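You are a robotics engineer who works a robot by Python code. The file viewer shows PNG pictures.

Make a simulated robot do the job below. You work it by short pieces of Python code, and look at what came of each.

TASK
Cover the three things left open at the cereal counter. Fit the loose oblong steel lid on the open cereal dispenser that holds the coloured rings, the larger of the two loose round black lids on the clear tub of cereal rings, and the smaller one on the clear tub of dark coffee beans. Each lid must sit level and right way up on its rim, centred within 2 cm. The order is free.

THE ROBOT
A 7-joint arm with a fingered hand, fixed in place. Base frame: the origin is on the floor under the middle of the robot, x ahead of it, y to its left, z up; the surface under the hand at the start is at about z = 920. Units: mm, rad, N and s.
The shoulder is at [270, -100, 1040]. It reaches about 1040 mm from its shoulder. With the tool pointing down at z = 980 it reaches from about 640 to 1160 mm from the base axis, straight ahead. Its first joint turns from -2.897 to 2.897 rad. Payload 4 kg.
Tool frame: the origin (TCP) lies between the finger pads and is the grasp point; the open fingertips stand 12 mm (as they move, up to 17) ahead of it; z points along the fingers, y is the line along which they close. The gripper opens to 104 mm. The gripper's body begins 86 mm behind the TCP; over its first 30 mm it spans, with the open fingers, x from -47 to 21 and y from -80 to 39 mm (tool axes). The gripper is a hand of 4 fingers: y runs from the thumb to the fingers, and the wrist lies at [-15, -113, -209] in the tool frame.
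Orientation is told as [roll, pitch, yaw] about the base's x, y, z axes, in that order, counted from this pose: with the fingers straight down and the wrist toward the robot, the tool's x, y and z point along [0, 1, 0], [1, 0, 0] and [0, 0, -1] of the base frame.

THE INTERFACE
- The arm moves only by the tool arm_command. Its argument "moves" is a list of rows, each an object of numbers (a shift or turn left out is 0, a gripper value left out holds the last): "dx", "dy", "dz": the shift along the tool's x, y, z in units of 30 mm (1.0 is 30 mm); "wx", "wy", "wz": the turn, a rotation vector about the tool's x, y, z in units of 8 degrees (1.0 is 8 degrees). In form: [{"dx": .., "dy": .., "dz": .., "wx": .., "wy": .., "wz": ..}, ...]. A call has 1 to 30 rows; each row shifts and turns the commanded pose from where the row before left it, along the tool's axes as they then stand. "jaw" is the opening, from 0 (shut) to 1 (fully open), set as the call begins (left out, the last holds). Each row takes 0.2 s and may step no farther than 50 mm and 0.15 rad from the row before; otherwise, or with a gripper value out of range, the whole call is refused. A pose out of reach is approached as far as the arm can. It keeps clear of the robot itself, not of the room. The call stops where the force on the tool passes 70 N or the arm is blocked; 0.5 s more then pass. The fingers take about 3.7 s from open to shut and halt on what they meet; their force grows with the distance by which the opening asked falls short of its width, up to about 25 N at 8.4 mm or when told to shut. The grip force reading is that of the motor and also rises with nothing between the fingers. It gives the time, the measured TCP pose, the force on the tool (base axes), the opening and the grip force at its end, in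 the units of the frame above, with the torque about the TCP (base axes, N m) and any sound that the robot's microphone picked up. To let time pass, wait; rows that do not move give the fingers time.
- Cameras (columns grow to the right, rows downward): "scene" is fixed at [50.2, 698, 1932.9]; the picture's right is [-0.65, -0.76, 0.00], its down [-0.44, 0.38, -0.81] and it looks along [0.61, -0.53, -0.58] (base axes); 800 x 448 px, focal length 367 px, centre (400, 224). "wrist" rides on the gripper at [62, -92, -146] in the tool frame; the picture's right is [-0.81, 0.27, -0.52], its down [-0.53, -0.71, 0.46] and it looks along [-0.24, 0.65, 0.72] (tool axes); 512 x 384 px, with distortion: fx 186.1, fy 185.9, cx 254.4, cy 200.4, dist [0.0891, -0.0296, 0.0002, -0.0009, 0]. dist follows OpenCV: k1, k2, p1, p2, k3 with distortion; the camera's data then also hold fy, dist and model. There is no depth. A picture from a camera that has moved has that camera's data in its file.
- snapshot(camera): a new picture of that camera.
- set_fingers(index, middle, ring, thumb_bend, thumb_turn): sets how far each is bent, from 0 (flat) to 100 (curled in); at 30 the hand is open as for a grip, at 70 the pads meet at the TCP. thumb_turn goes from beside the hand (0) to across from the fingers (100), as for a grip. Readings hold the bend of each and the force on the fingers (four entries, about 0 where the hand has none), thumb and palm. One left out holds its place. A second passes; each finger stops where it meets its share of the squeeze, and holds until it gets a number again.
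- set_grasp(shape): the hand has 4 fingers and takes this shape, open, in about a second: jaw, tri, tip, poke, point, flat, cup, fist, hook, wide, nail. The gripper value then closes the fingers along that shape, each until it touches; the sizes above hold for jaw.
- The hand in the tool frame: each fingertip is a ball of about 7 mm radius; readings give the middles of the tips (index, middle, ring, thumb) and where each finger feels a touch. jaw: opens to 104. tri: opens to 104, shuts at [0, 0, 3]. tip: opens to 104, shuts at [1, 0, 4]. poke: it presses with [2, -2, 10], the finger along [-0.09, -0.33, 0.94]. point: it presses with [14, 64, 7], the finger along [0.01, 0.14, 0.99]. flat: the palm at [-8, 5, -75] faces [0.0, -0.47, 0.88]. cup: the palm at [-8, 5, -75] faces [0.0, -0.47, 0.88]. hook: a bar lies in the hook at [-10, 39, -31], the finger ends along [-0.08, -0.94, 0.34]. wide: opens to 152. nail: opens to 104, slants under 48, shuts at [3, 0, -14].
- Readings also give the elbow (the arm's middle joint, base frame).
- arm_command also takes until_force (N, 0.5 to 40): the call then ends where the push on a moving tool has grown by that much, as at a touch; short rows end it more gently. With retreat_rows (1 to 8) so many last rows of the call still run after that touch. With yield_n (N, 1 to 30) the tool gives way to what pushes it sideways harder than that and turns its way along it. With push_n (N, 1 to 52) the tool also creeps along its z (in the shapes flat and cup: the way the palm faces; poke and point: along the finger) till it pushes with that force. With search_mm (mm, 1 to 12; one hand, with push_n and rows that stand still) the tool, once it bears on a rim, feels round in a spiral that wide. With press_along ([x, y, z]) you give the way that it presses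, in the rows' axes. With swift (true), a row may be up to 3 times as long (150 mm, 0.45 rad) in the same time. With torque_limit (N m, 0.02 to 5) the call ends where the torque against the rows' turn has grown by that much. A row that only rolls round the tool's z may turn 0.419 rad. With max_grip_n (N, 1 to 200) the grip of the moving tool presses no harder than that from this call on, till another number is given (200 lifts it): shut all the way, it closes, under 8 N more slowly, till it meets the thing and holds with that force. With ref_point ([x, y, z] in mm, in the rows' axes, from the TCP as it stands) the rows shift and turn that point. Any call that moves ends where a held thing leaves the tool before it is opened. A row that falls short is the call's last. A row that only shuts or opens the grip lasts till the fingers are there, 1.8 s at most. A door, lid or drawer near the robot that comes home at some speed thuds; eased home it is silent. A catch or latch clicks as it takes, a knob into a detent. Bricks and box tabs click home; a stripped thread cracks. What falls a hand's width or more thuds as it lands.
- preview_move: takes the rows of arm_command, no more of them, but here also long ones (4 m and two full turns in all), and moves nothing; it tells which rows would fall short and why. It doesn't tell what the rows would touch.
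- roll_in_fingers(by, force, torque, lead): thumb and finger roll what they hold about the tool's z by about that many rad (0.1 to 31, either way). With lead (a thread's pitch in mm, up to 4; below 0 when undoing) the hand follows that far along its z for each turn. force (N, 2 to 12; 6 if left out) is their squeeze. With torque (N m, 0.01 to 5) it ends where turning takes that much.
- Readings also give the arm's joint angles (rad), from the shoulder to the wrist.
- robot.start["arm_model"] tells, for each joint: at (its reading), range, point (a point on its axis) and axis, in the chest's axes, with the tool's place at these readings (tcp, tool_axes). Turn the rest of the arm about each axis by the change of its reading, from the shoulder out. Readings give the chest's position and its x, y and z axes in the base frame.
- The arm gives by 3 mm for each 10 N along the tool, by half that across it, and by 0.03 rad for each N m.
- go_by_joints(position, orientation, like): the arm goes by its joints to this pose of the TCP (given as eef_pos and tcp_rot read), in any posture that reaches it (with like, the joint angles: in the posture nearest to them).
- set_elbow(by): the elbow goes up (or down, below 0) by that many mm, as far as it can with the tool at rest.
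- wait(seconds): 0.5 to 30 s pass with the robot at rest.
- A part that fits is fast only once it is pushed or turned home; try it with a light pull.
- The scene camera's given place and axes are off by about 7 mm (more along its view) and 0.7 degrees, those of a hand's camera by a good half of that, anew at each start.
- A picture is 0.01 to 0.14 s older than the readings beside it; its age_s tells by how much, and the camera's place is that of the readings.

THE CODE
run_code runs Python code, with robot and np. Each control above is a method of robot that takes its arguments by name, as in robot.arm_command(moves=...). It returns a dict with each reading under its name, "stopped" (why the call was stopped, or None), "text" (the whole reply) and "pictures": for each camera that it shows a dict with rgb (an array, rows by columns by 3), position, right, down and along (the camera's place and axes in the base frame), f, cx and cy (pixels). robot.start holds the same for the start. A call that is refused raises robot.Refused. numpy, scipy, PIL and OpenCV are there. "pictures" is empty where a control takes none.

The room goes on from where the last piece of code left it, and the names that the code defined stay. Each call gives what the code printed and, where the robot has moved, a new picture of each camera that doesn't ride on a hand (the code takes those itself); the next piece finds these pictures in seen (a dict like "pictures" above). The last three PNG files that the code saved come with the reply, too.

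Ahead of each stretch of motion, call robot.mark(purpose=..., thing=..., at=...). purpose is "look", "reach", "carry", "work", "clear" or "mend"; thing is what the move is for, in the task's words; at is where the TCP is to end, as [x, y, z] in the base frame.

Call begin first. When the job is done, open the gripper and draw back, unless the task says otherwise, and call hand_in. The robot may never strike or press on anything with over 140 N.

Request:
begin()

```text
The code runs in /workdir/runs/start0.
t: 0.0
eef_pos: [682.8, 19.2, 1276.1]
tcp_rot: [-0.001, 0.002, 0.0]
contact_force: [-0.8, 0.4, -0.5]
wrist_torque: [0.03, 0.03, -0.02]
finger_gap: 103.8
finger_force: 0.0
shape: jaw
bend: [30.0, 30.0, 30.0, 30.0, 97.0]
finger forces: [0.0, 0.0, 0.0, 0.0, 0.0, 0.0]
fingertips: [[6.3, 58.1, 2.3], [-11.3, 58.9, 3.8], [-28.4, 58.4, 0.2], [-0.2, -59.6, 1.9]]
joint angles: [0.023, -0.25, 0.272, 1.85, -0.113, 0.909, 0.302]
elbow: [204.3, -90.4, 1461.6]
chest position: [271.6, -1.2, 1039.0]
chest axes: [[1.0, 0.0, -0.0014], [0.0, 1.0, 0.0006], [0.0014, -0.0006, 1.0]]
at 0 s; pictures: scene
```

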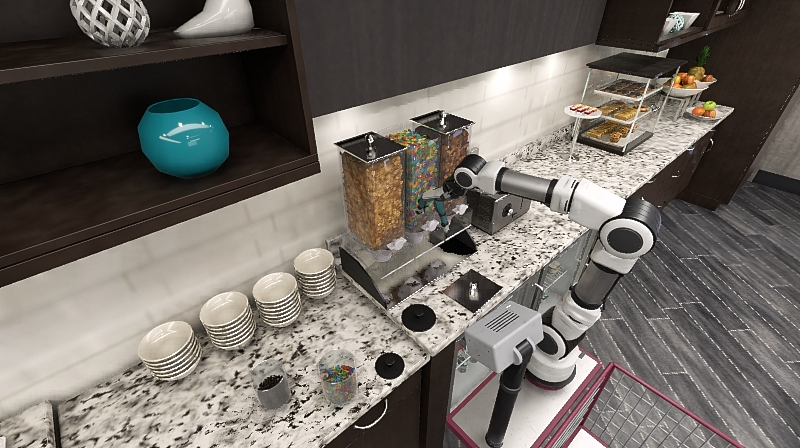

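```python
from PIL import Image
import cv2
print(robot.start.keys())
print(robot.start['arm_model'])
s=robot.snapshot(camera='scene'); w=robot.snapshot(camera='wrist')
S=s['pictures']['scene']; W=w['pictures']['wrist']
print({k:v for k,v in S.items() if k!='rgb'})
print({k:v for k,v in W.items() if k!='rgb'})
def crop(P,box,k,name):
    im=Image.fromarray(P['rgb'] if isinstance(P,dict) else P).crop(box)
    im=im.resize((im.width*k,im.height*k),Image.BICUBIC); im.save(name)
crop(S,(230,250,530,430),4,'a.png')
crop(S,(320,90,540,270),5,'b.png')
crop(W,(0,0,512,384),2,'c.png')
```

```text
dict_keys(['stopped', 'text', 't', 'eef_pos', 'tcp_rot', 'contact_force', 'wrist_torque', 'finger_gap', 'finger_force', 'shape', 'bend', 'finger forces', 'fingertips', 'joint angles', 'elbow', 'chest position', 'chest axes', 'pictures', 'arm_model'])
{'at': [0.02321, -0.24958, 0.27157, 1.84935, -0.11432, 0.90862, 0.30281], 'range': [[-2.86234, 2.86234], [-1.46608, 2.05949], [-2.56563, 2.56563], [0.03491, 2.56563], [-2.86234, 2.86234], [-2.00713, 2.00713], [-3.00197, 3.00197]], 'point': [[-1.3, -99.5, -142.9], [-1.5, -99.4, 1.1], [-33.0, -98.6, 124.3], [-69.1, -86.8, 421.4], [48.5, -55.6, 457.0], [296.8, 4.6, 447.7], [339.1, 4.6, 391.8]], 'axis': [[0.0014, -0.0006, -1.0], [0.0233, 0.9997, -0.0006], [-0.2483, 0.0063, 0.9687], [-0.2373, 0.9691, -0.0672], [0.9713, 0.2353, -0.0364], [-0.2379, 0.9544, -0.1804], [0.6032, -0.0004, -0.7976]], 'slides': [False, False, False, False, False, False, False], 'tcp': [410.7, 19.5, 238.6], 'tool_axes': [[-0.0001, 1.0, -0.0006], [1.0, 0.0001, 0.0018], [0.0018, -0.0006, -1.0]]}
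{'position': array([  50.2,  698. , 1932.9]), 'right': array([-0.6544, -0.7561,  0.    ]), 'down': array([-0.4411,  0.3818, -0.8122]), 'along': array([ 0.6141, -0.5315, -0.5834]), 'f': 367.0, 'cx': 400.0, 'cy': 224.0, 'age_s': 0.065}
{'position': array([ 593.1,   80. , 1420.3]), 'right': array([ 0.2753, -0.8106,  0.517 ]), 'down': array([-0.714 , -0.5325, -0.4547]), 'along': array([ 0.6439, -0.2439, -0.7253]), 'f': 186.1, 'cx': 254.4, 'cy': 200.4, 'fy': 185.9, 'dist': array([ 0.0891, -0.0296,  0.0002, -0.0009,  0.    ]), 'model': 'radial', 'age_s': 0.025}
at 0 s; pictures: a.png, b.png, c.png
```

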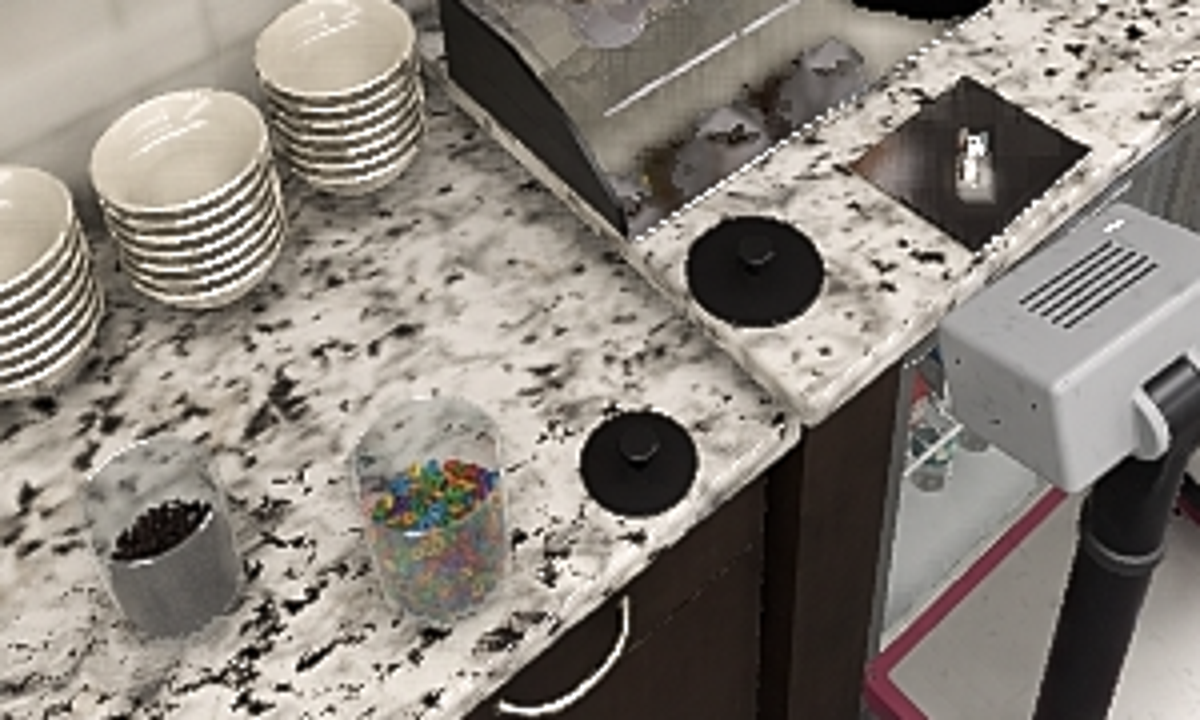

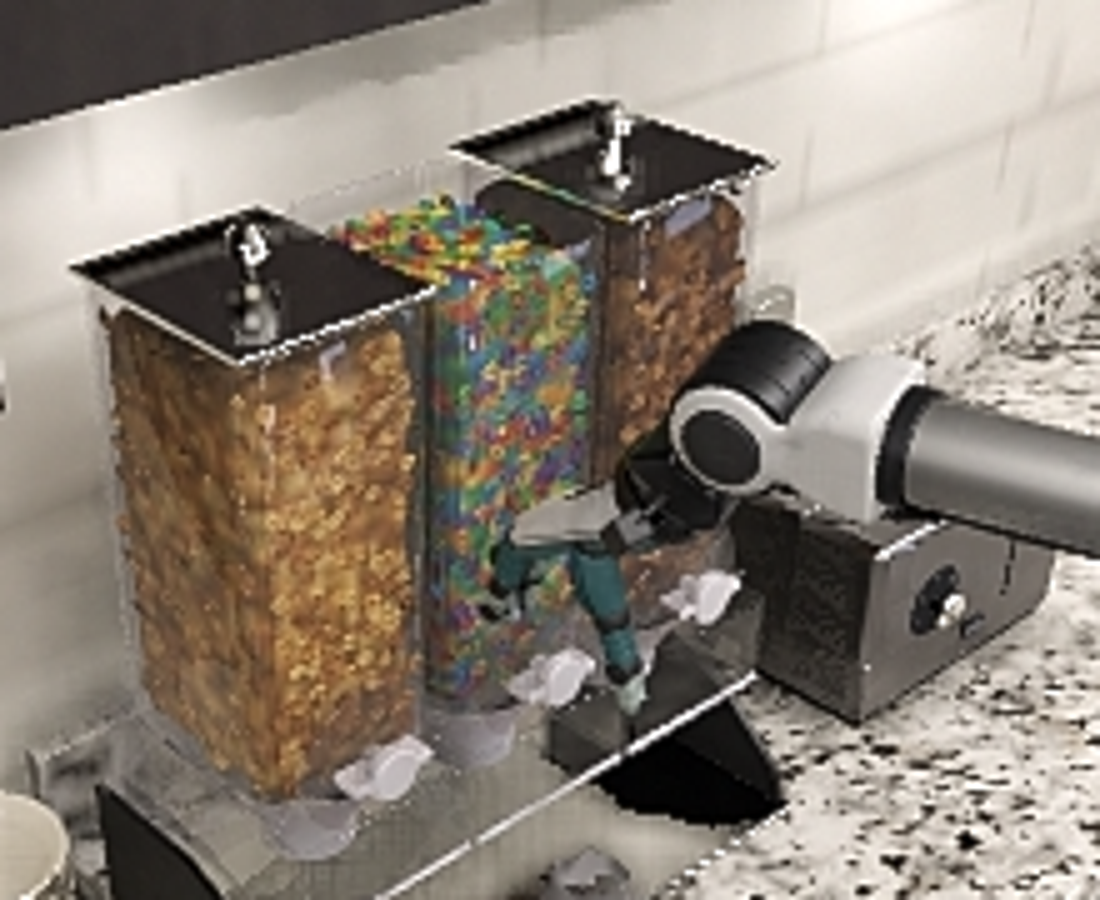

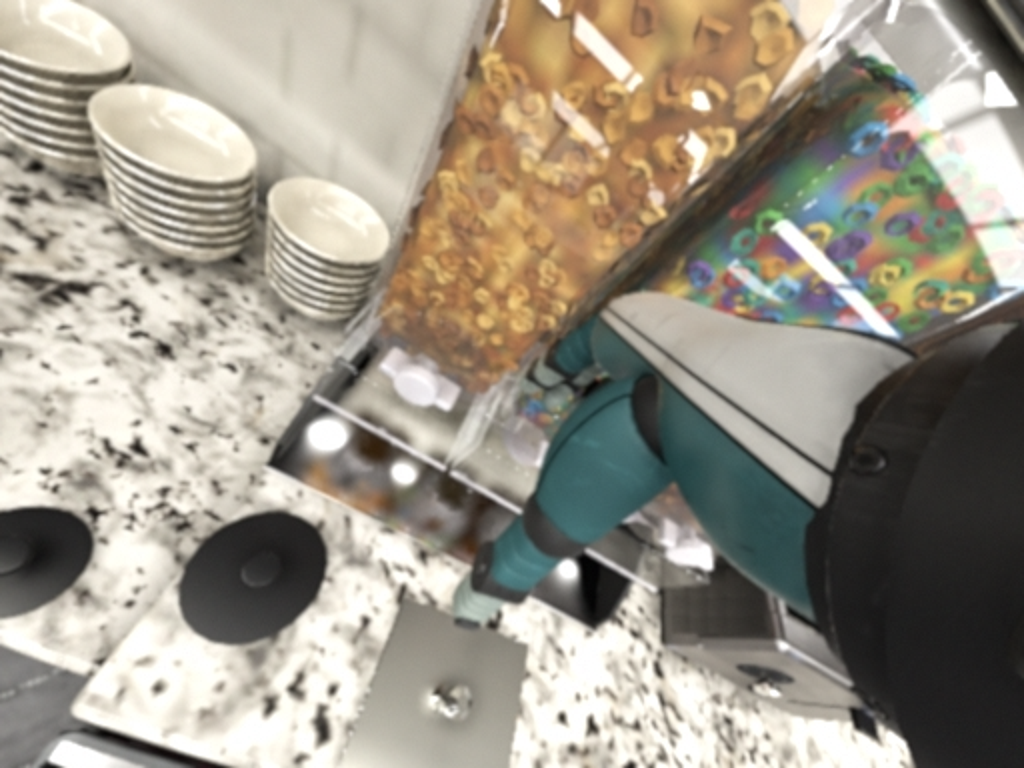

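```python
from PIL import ImageDraw
from scipy.spatial.transform import Rotation as Rot
def ray(P,u,v):
    if 'dist' in P:
        K=np.array([[P['f'],0,P['cx']],[0,P['fy'],P['cy']],[0,0,1]])
        x,y=cv2.undistortPointsIter(np.array([[[u,v]]],float),K,np.array(P['dist'],float),None,None,(3,100,1e-9))[0,0]
    else:
        x=(u-P['cx'])/P['f']; y=(v-P['cy'])/P['f']
    d=x*P['right']+y*P['down']+P['along']
    return np.array(P['position'],float), d/np.linalg.norm(d)
def onz(P,u,v,z):
    o,d=ray(P,u,v); return o+d*(z-o[2])/d[2]
def proj(P,X):
    X=np.atleast_2d(np.array(X,float))-P['position']
    z=X@P['along']; x=X@P['right']/z; y=X@P['down']/z
    if 'dist' in P:
        k1,k2,p1,p2,k3=P['dist']; r2=x*x+y*y; f=1+k1*r2+k2*r2*r2
        xd=x*f+2*p1*x*y+p2*(r2+2*x*x); yd=y*f+p1*(r2+2*y*y)+2*p2*x*y
        return np.c_[P['cx']+P['f']*xd,P['cy']+P['fy']*yd]
    return np.c_[P['cx']+P['f']*x,P['cy']+P['f']*y]
def tri(*obs):
    A=np.zeros((3,3));b=np.zeros(3);R=[]
    for P,u,v in obs:
        o,d=ray(P,u,v);M=np.eye(3)-np.outer(d,d);A+=M;b+=M@o;R.append((o,M))
    X=np.linalg.solve(A,b)
    return X.round(1),[round(float(np.linalg.norm(M@(X-o))),1) for o,M in R]
def grid(P,box,k,name,step=10,pts=None,gamma=1.0,lines=None):
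    rgb=P['rgb']
    if gamma!=1: rgb=(255*(rgb/255.)**gamma).astype(np.uint8)
    im=Image.fromarray(rgb).crop(box); im=im.resize((im.width*k,im.height*k),Image.BICUBIC)
    d=ImageDraw.Draw(im)
    T=lambda u,v:((u-box[0]+.5)*k,(v-box[1]+.5)*k)
    for u in range(-(-box[0]//step)*step,box[2],step):
        x=T(u,0)[0]; d.line([x,0,x,8],fill='red'); d.text((x+2,8),str(u),fill='red')
        for v in range(-(-box[1]//step)*step,box[3],step):
            y=T(0,v)[1]; d.ellipse([x-1,y-1,x+1,y+1],fill='red')
    for v in range(-(-box[1]//step)*step,box[3],step):
        y=T(0,v)[1]; d.line([0,y,8,y],fill='red'); d.text((10,y-5),str(v),fill='red')
    if pts is not None:
        for u,v in proj(P,pts):
            x,y=T(u,v); d.ellipse([x-1.5,y-1.5,x+1.5,y+1.5],fill=(0,255,0))
    if lines is not None:
        for L in lines:
            d.line([T(u,v) for u,v in proj(P,L)],fill=(0,255,255))
    im.save(name)
grid(S,(390,255,510,345),10,'a.png',gamma=.7)
grid(W,(0,240,280,384),5,'b.png',gamma=.8)
grid(S,(325,100,485,180),9,'c.png')
```

```text
at 0 s; pictures: a.png, b.png, c.png
```

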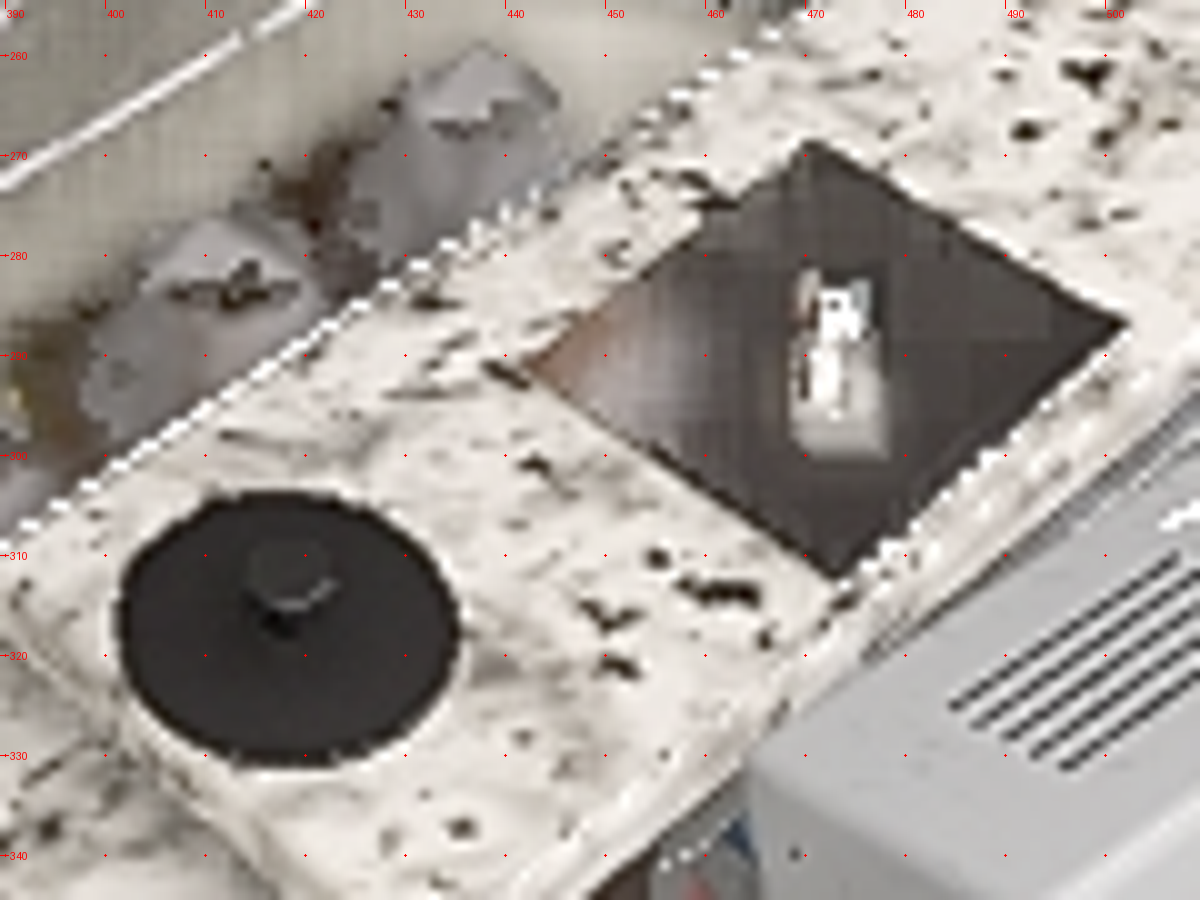

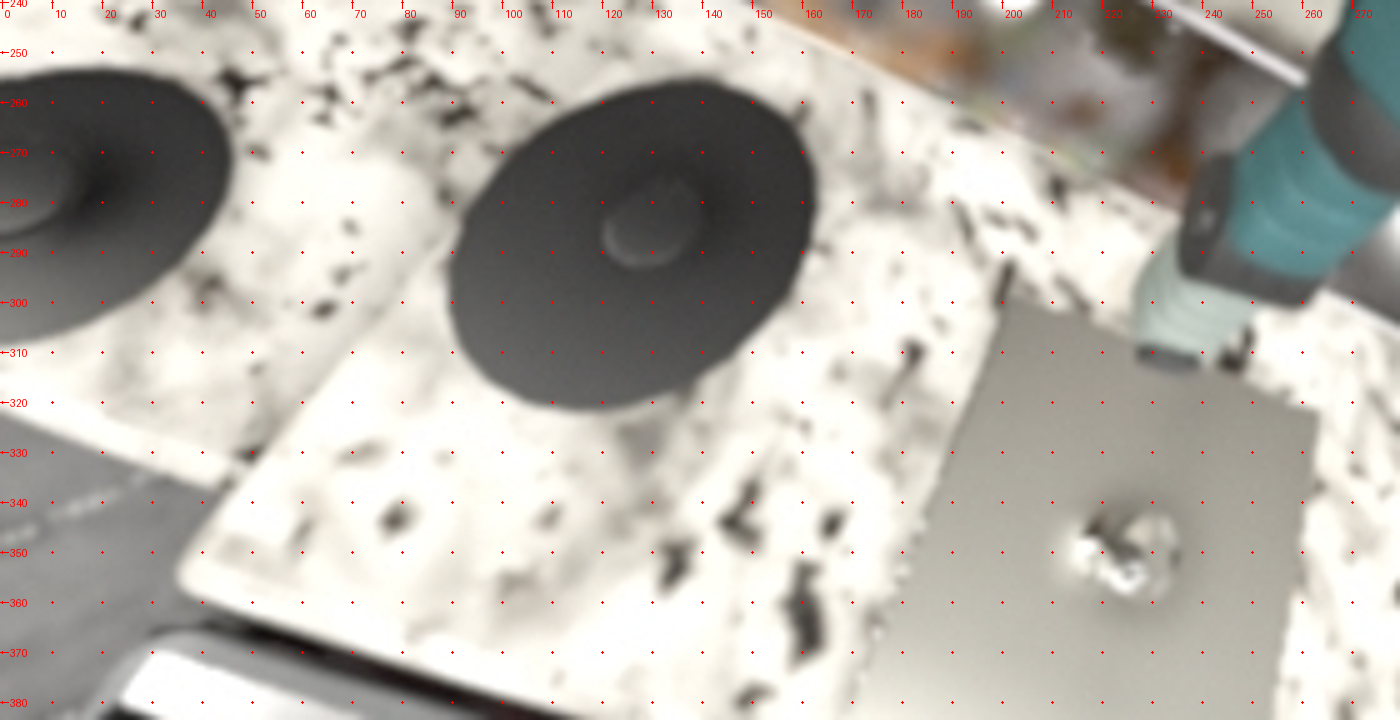

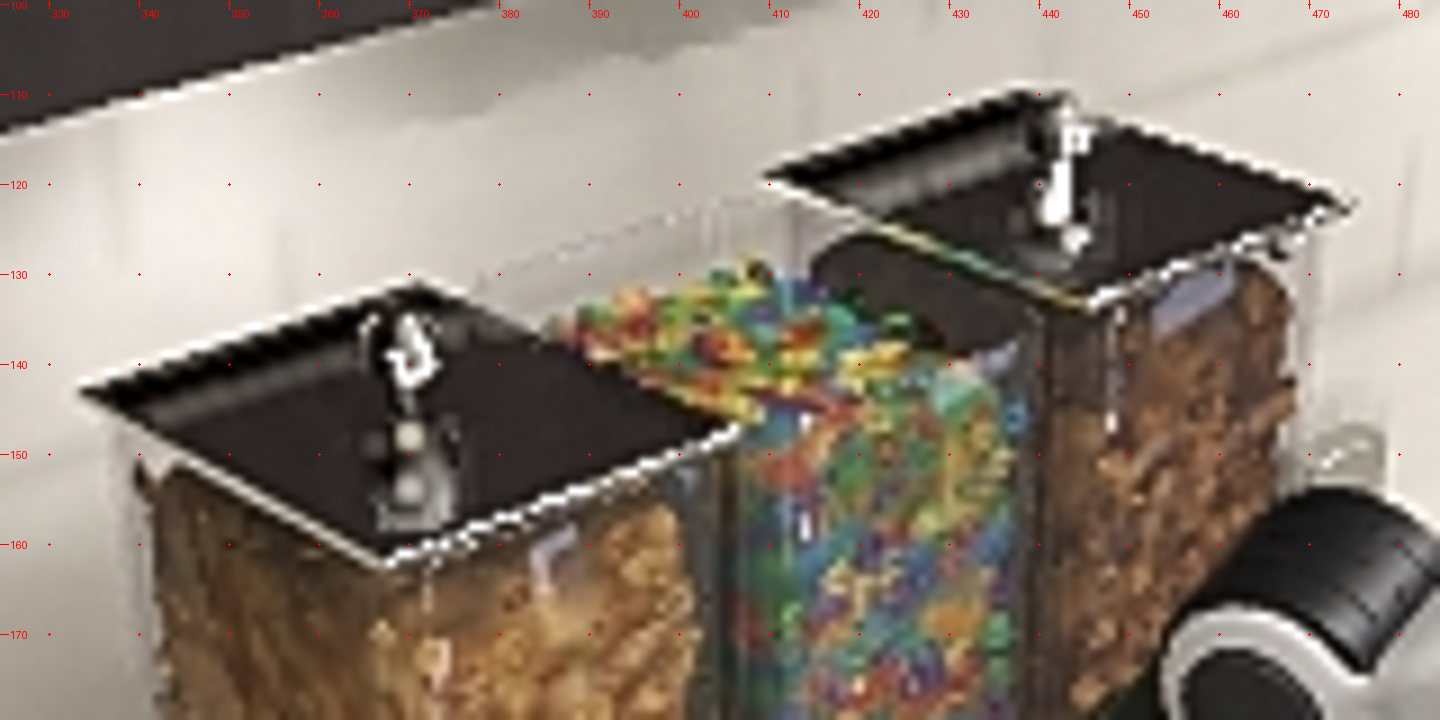

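```python
print('steel c1',tri((S,441.5,291),(W,200,298.5)))
print('steel c2',tri((S,470.5,268),(W,263.5,322)))
print('steel knob',tri((S,473,284.5),(W,223,351)))
print('big knob',tri((S,418.5,311.5),(W,130,284)))
print('speck',tri((S,435.5,337.3),(W,78.5,343.5)),tri((S,451,321),(W,134.5,353)),tri((S,443,301),(W,182,310)))
for z in (920,930,940):
    c=np.array([onz(S,*p,z) for p in [(441.5,291),(470.5,268),(502.5,286.5),(473,312.5)]])
    print(z,c.round(0).tolist(),np.linalg.norm(c-np.roll(c,1,0),axis=1).round(1),c.mean(0))
for z in (1400,1420,1440,1460):
    for pts in ([(333,143),(371,131),(407.5,146.5),(366.5,162)],[(408.5,119),(439,109),(475.5,122),(445,133)]):
        c=np.array([onz(S,*p,z) for p in pts])
        print(z,c[:,:2].round(0).tolist(),np.linalg.norm(c-np.roll(c,1,0),axis=1).round(1),c.mean(0).round(1))
grid(S,(240,335,420,420),8,'a.png',gamma=1)
grid(W,(330,0,512,170),6,'b.png',gamma=1.3)
crop(S,(400,170,720,448),4,'c.png')
```

```text
steel c1 (array([679.2, -47.7, 934. ]), [2.1, 2.1])
steel c2 (array([ 693.8, -231.1,  927.8]), [2.2, 2.2])
steel knob (array([ 607.9, -132. ,  964.1]), [5.8, 5.8])
big knob (array([651.4,  95.9, 953.8]), [1.7, 1.7])
speck (array([554.3, 108.5, 921. ]), [1.5, 1.5]) (array([565.3,  20.7, 922.8]), [0.8, 0.8]) (array([648.2, -24.2, 922.3]), [2.3, 2.3])
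920 [[686.0, -60.0, 920.0], [698.0, -241.0, 920.0], [550.0, -253.0, 920.0], [541.0, -69.0, 920.0]] [145.7 181.5 148.6 184.6] [ 618.92119894 -155.54511853  920.        ]
930 [[680.0, -52.0, 930.0], [692.0, -232.0, 930.0], [545.0, -244.0, 930.0], [536.0, -61.0, 930.0]] [144.3 179.7 147.1 182.8] [ 613.30641763 -147.11837238  930.        ]
940 [[674.0, -45.0, 940.0], [685.0, -222.0, 940.0], [540.0, -234.0, 940.0], [531.0, -54.0, 940.0]] [142.8 177.9 145.6 181. ] [ 607.69163632 -138.69162622  940.        ]
1400 [[1146.0, 68.0], [1148.0, -104.0], [948.0, -114.0], [944.0, 69.0]] [201.9 172.4 199.9 182.6] [1046.4  -20.4 1400. ]
1400 [[1151.0, -301.0], [1156.0, -487.0], [947.0, -484.0], [948.0, -305.0]] [203.6 186.  209.3 178.9] [1050.6 -394.3 1400. ]
1420 [[1105.0, 92.0], [1106.0, -74.0], [914.0, -83.0], [910.0, 92.0]] [194.3 166.  192.4 175.8] [1009.     6.6 1420. ]
1420 [[1110.0, -264.0], [1115.0, -443.0], [914.0, -439.0], [914.0, -267.0]] [195.9 179.  201.4 172.2] [1013.  -353.3 1420. ]
1440 [[1064.0, 115.0], [1065.0, -44.0], [881.0, -53.0], [877.0, 116.0]] [186.7 159.5 184.9 168.9] [ 971.6   33.5 1440. ]
1440 [[1068.0, -226.0], [1073.0, -398.0], [880.0, -395.0], [880.0, -230.0]] [188.3 172.  193.6 165.5] [ 975.5 -312.3 1440. ]
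1460 [[1022.0, 139.0], [1024.0, -14.0], [847.0, -23.0], [843.0, 139.0]] [179.1 153.  177.4 162. ] [ 934.2   60.5 1460. ]
1460 [[1027.0, -189.0], [1032.0, -354.0], [846.0, -351.0], [846.0, -192.0]] [180.7 165.  185.7 158.8] [ 937.9 -271.3 1460. ]
at 0 s; pictures: a.png, b.png, c.png
```

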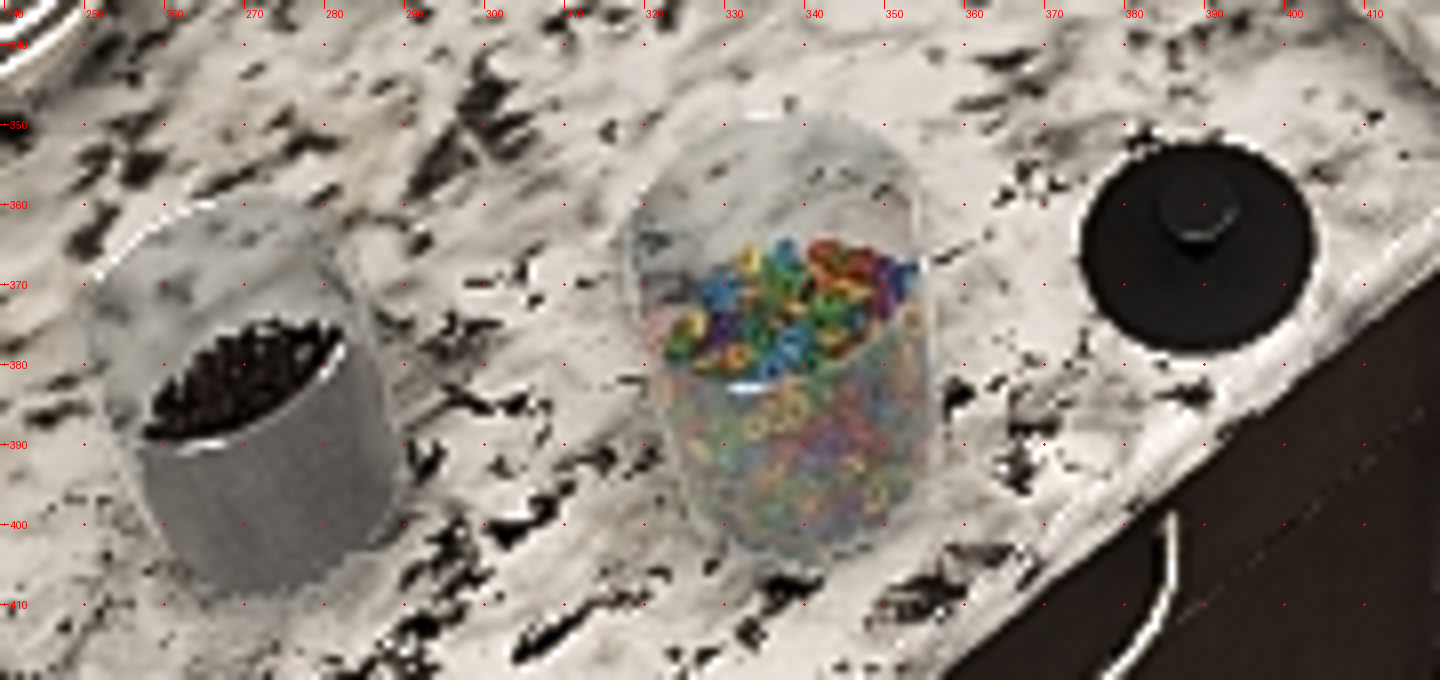

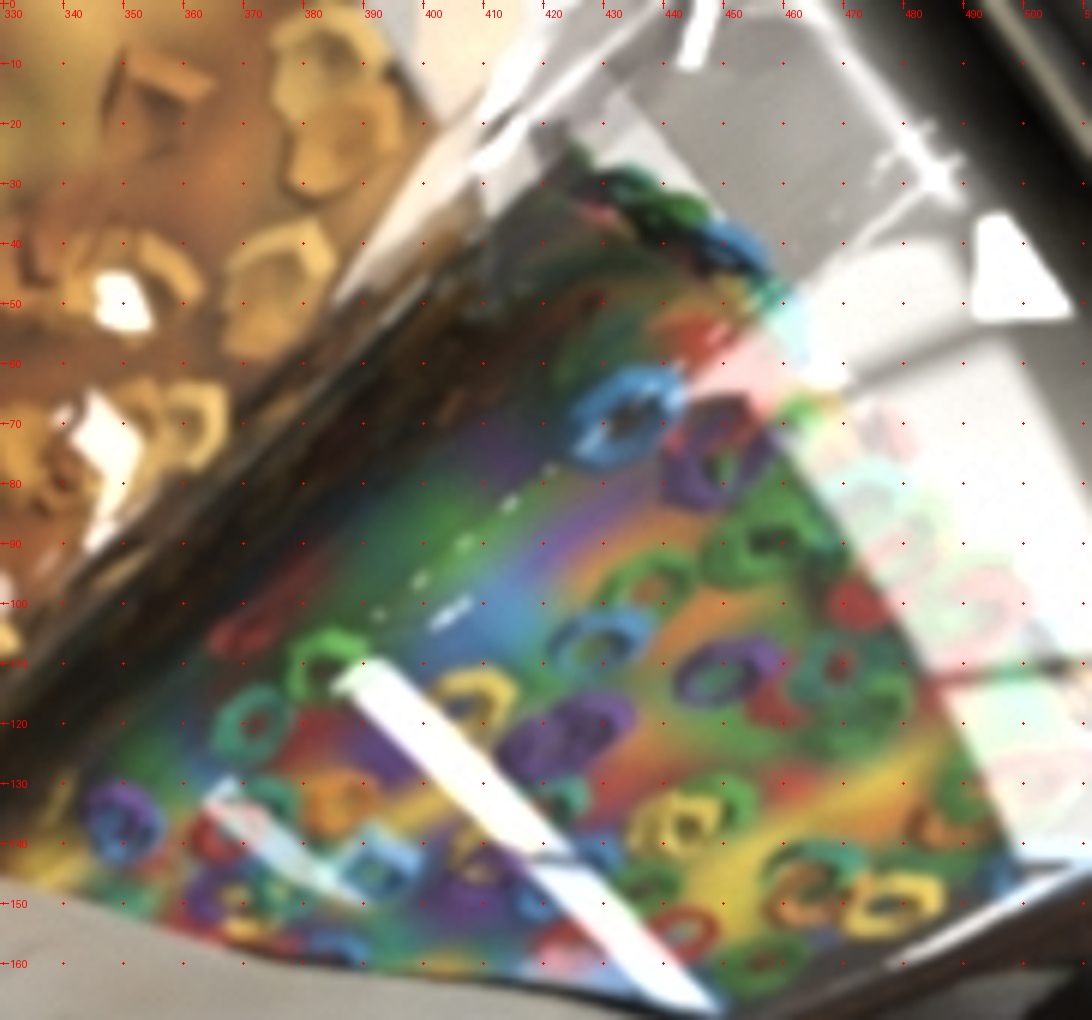

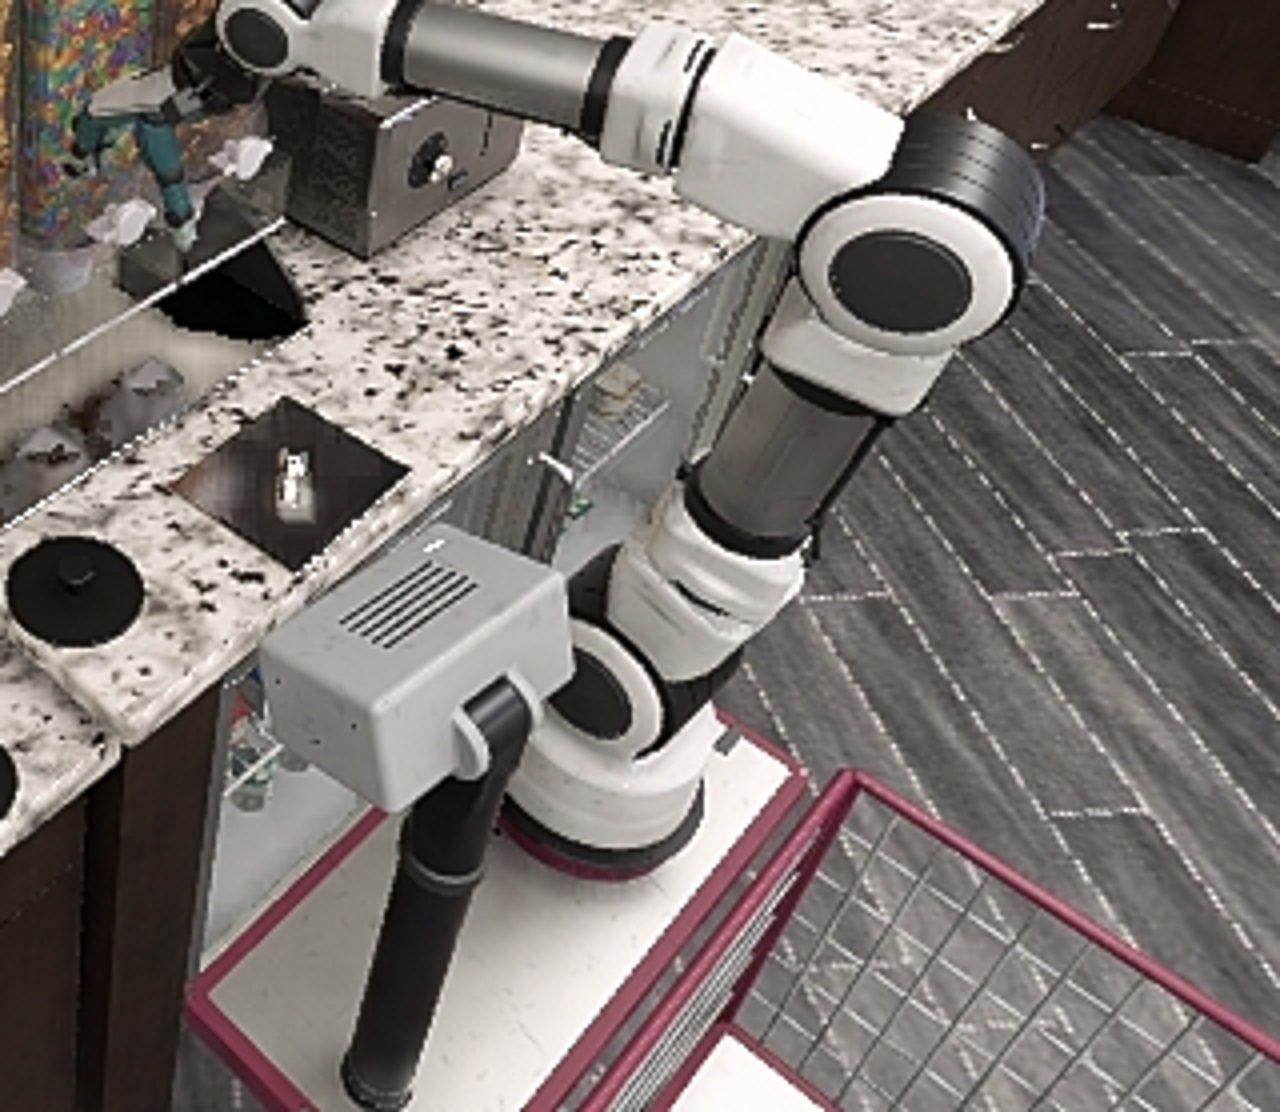

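```python
grid(S,(330,190,490,320),8,'a.png',gamma=.8)
grid(W,(120,150,380,330),5,'b.png',gamma=1)
def rect(P,z,x0,x1,y0,y1,mm=1.0):
    xs=np.arange(x1,x0,-mm); ys=np.arange(y1,y0,-mm)
    Y,X=np.meshgrid(ys,xs); pts=np.c_[X.ravel(),Y.ravel(),np.full(X.size,z)]
    uv=proj(P,pts); 
    d=(pts-P['position']); c=d@P['along']/np.linalg.norm(d,axis=1); uv[c<0.47]=-10
    uv=uv.reshape(X.shape+(2,)).astype(np.float32)
    return cv2.remap(P['rgb'],uv[...,0],uv[...,1],cv2.INTER_CUBIC)
Image.fromarray(np.vstack([rect(S,900,480,1050,-300,800,.9),rect(W,900,480,1050,-300,800,.9)])).save('c.png')
```

```text
at 0 s; pictures: a.png, b.png, c.png
```

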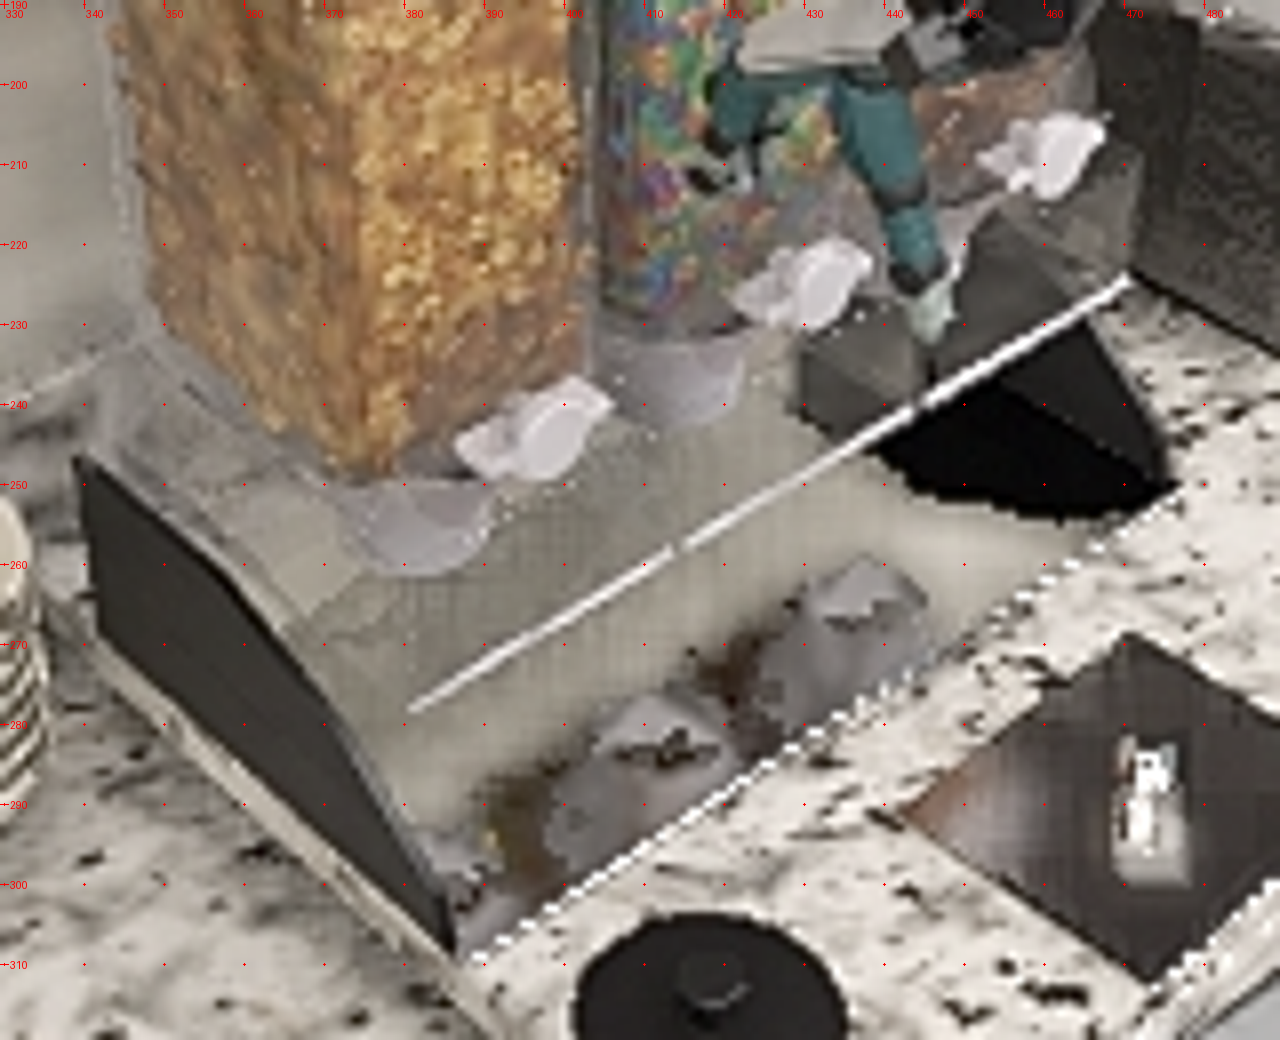

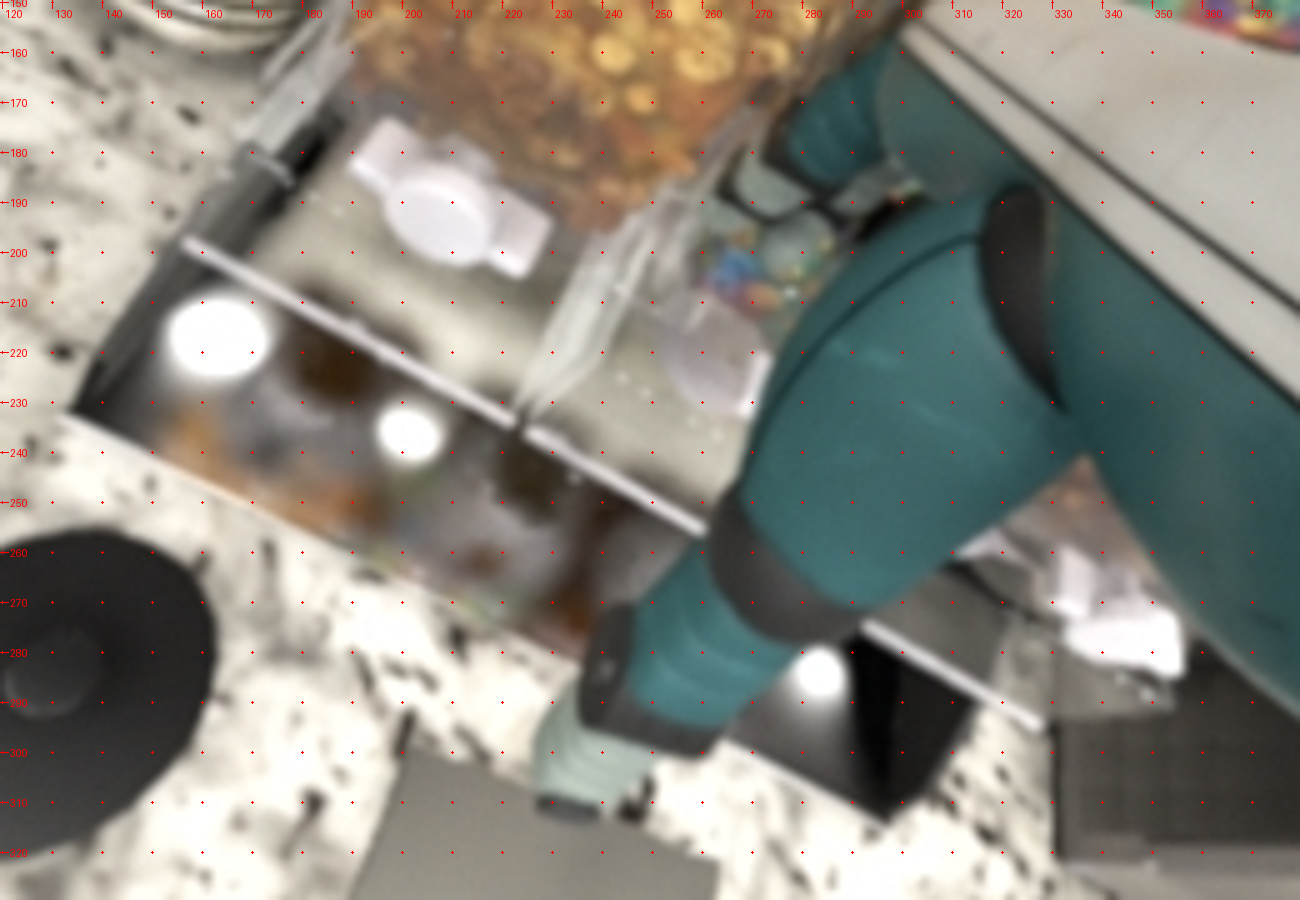

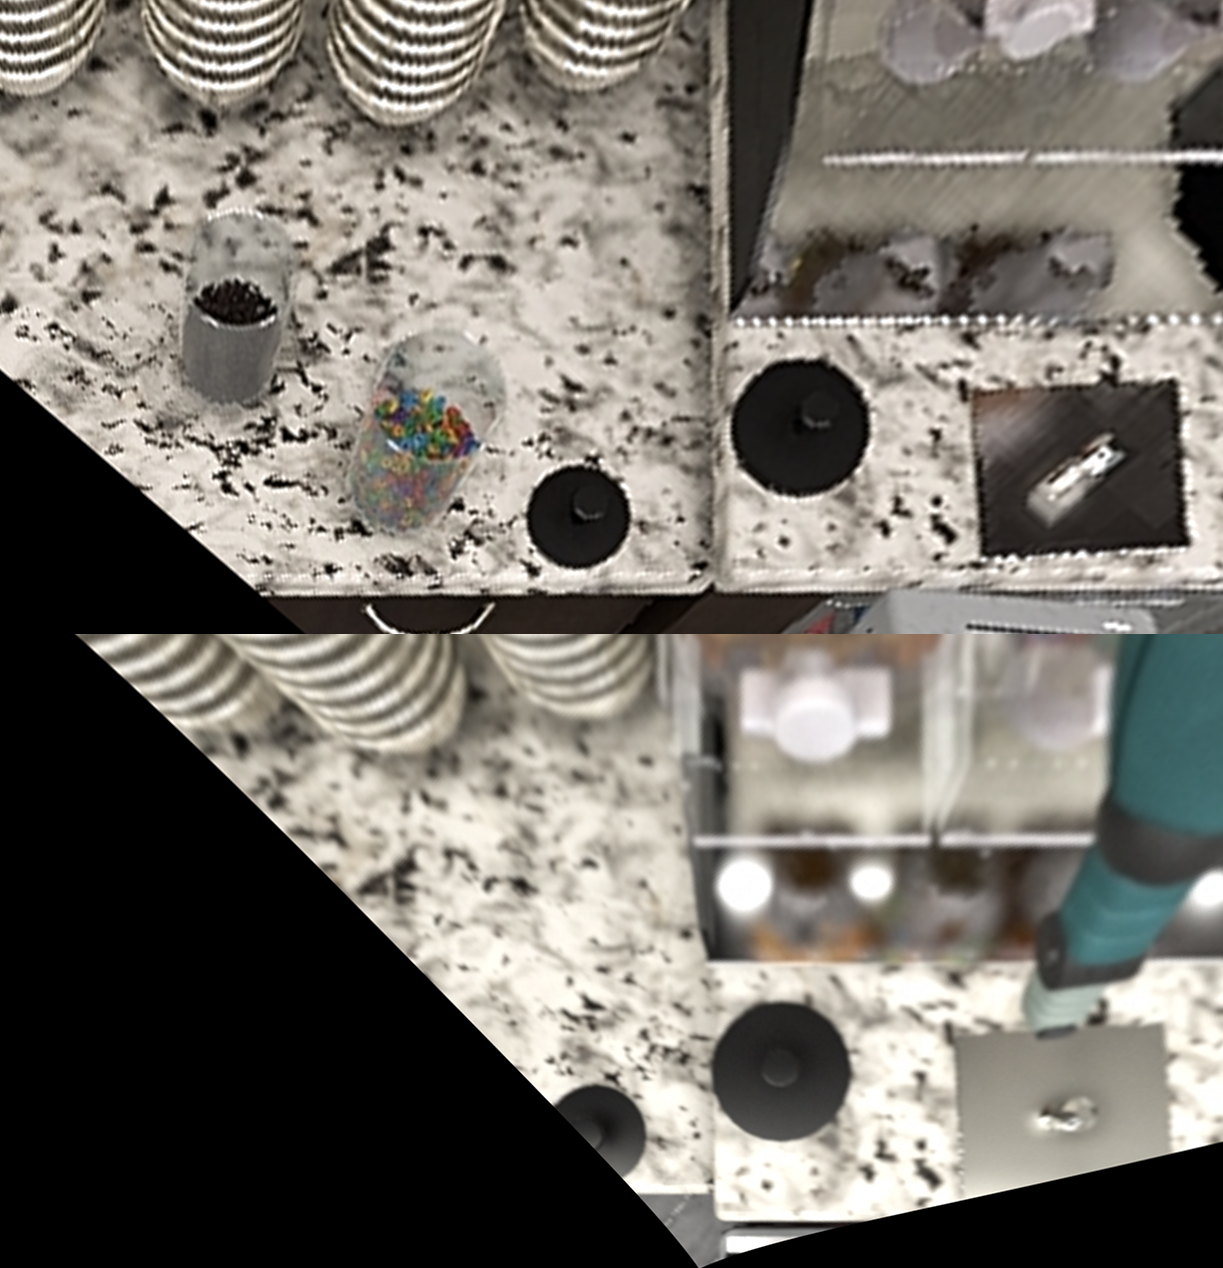

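```python
for n,o in dict(barL=((S,380.5,278.3),(W,156,198)),gap1=((S,414.3,257.8),(W,223.5,235)),barR=((S,470.5,224.3),(W,328,295)),baseL=((S,386.5,309.5),(W,134,233)),baseR=((S,476.5,250.5),(W,297,315)),knobL=((S,398.5,244),(W,207,194))).items(): print(n,tri(*o))
def gray(a): return cv2.cvtColor(a,cv2.COLOR_RGB2GRAY).astype(np.float32)
def match(P,Q,z,centers,h=35,sr=40,mm=1.5,thr=.6):
    out=[]
    for x,y in centers:
        A=rect(P,z,x-h,x+h,y-h,y+h,mm); B=rect(Q,z,x-h-sr,x+h+sr,y-h-sr,y+h+sr,mm)
        if (A.sum(2)==0).mean()>.01: continue
        A=cv2.GaussianBlur(gray(A),(0,0),1.2);B=cv2.GaussianBlur(gray(B),(0,0),1.2)
        r=cv2.matchTemplate(B,A,cv2.TM_CCOEFF_NORMED); _,m,_,(j,i)=cv2.minMaxLoc(r)
        if m<thr or min(i,j)==0 or i==r.shape[0]-1 or j==r.shape[1]-1: continue
        di=.5*(r[i-1,j]-r[i+1,j])/(r[i-1,j]-2*m+r[i+1,j]); dj=.5*(r[i,j-1]-r[i,j+1])/(r[i,j-1]-2*m+r[i,j+1])
        xq=x+sr-(i+di)*mm; yq=y+sr-(j+dj)*mm
        out.append((proj(P,[x,y,z])[0],proj(Q,[xq,yq,z])[0],m))
    return out
ML=match(W,S,865,[(x,y) for x in range(680,950,50) for y in range(230,520,50)])
for a,b,m in ML: print(tri((W,*a),(S,*b)),round(m,2))
MR=match(W,S,921,[(560,100),(560,50),(560,0),(600,0),(650,-5),(690,-5)],h=28)
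for a,b,m in MR: print(tri((W,*a),(S,*b)),round(m,2))
R0=np.array([[0,1,0],[1,0,0],[0,0,-1.]]).T
def pose(r): return np.array(r['eef_pos'],float), Rot.from_euler('xyz',r['tcp_rot']).as_matrix()@R0
p,R=pose(robot.start); tips=np.array(robot.start['fingertips'])@R.T+p
print(proj(S,tips),proj(W,tips))
```

```text
barL (array([ 787.2,  149.1, 1044.7]), [0.2, 0.2])
gap1 (array([ 785. ,   -6.3, 1051.1]), [0.6, 0.6])
barR (array([ 790.8, -328.1, 1046.4]), [0.4, 0.4])
baseL (array([748.1, 156.5, 924.6]), [0.8, 0.8])
baseR (array([ 748.3, -336.1,  927.7]), [1.3, 1.3])
knobL (array([ 778.5,   73.8, 1160.9]), [0.6, 0.6])
(array([677.1, 226.5, 874.5]), [1.7, 1.7]) 0.97
(array([677.3, 275.9, 874. ]), [1.5, 1.5]) 0.94
(array([726.1, 226.5, 874.5]), [1.8, 1.8]) 0.97
(array([726.4, 275.9, 873.9]), [1.6, 1.6]) 0.98
(array([725.9, 324.5, 874.8]), [1.8, 1.8]) 0.92
(array([775. , 226.5, 874.8]), [1.8, 1.8]) 0.96
(array([775.3, 275.8, 874.5]), [1.6, 1.6]) 0.98
(array([775.4, 325. , 874.3]), [1.5, 1.5]) 0.91
(array([775.6, 374.3, 873.9]), [1.5, 1.5]) 0.71
(array([824. , 226.5, 875.1]), [1.7, 1.7]) 0.97
(array([824.2, 275.8, 874.3]), [1.8, 1.8]) 0.97
(array([824.6, 325.2, 873.8]), [1.6, 1.6]) 0.98
(array([824.6, 374.4, 873.6]), [1.7, 1.7]) 0.97
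(array([825.1, 424.2, 872.6]), [1.7, 1.7]) 0.98
(array([873. , 226.6, 874.9]), [1.8, 1.8]) 0.96
(array([873.1, 275.7, 874.8]), [1.7, 1.7]) 0.97
(array([873.5, 325. , 874.2]), [1.7, 1.7]) 0.95
(array([873.8, 374.4, 873.7]), [1.6, 1.6]) 0.96
(array([874.1, 424.1, 872.9]), [1.7, 1.7]) 0.97
(array([874.5, 473.8, 872.3]), [1.6, 1.6]) 0.97
(array([921.5, 226.5, 875.3]), [2.0, 2.0]) 0.95
(array([922.1, 275.7, 874.8]), [1.8, 1.8]) 0.97
(array([922.7, 325.3, 873.7]), [1.8, 1.8]) 0.95
(array([922.9, 374.6, 873.2]), [1.9, 1.9]) 0.97
(array([923.3, 424. , 872.9]), [1.7, 1.7]) 0.98
(array([923.6, 473.6, 872.5]), [1.6, 1.6]) 0.98
(array([558.6,  98.8, 920.5]), [1.8, 1.8]) 0.95
(array([558.5,  48.6, 921.1]), [2.1, 2.1]) 0.96
(array([558.7,  -1.4, 921. ]), [1.9, 1.9]) 0.91
(array([598.7,  -1.3, 921.1]), [1.9, 1.9]) 0.97
(array([648.5,  -6.2, 921.7]), [1.9, 1.9]) 0.97
(array([688.7,  -6. , 921.1]), [1.7, 1.7]) 0.97
[[417.77690777 215.81567664]
 [421.60257603 214.06075313]
 [425.58903956 211.2489692 ]
 [446.31050125 231.66381767]] [[262.2539214  191.88717803]
 [273.62585252 200.10060946]
 [286.65663155 206.66142709]
 [230.17782878 305.71806798]]
at 0 s; pictures: none, as the robot has not moved
```

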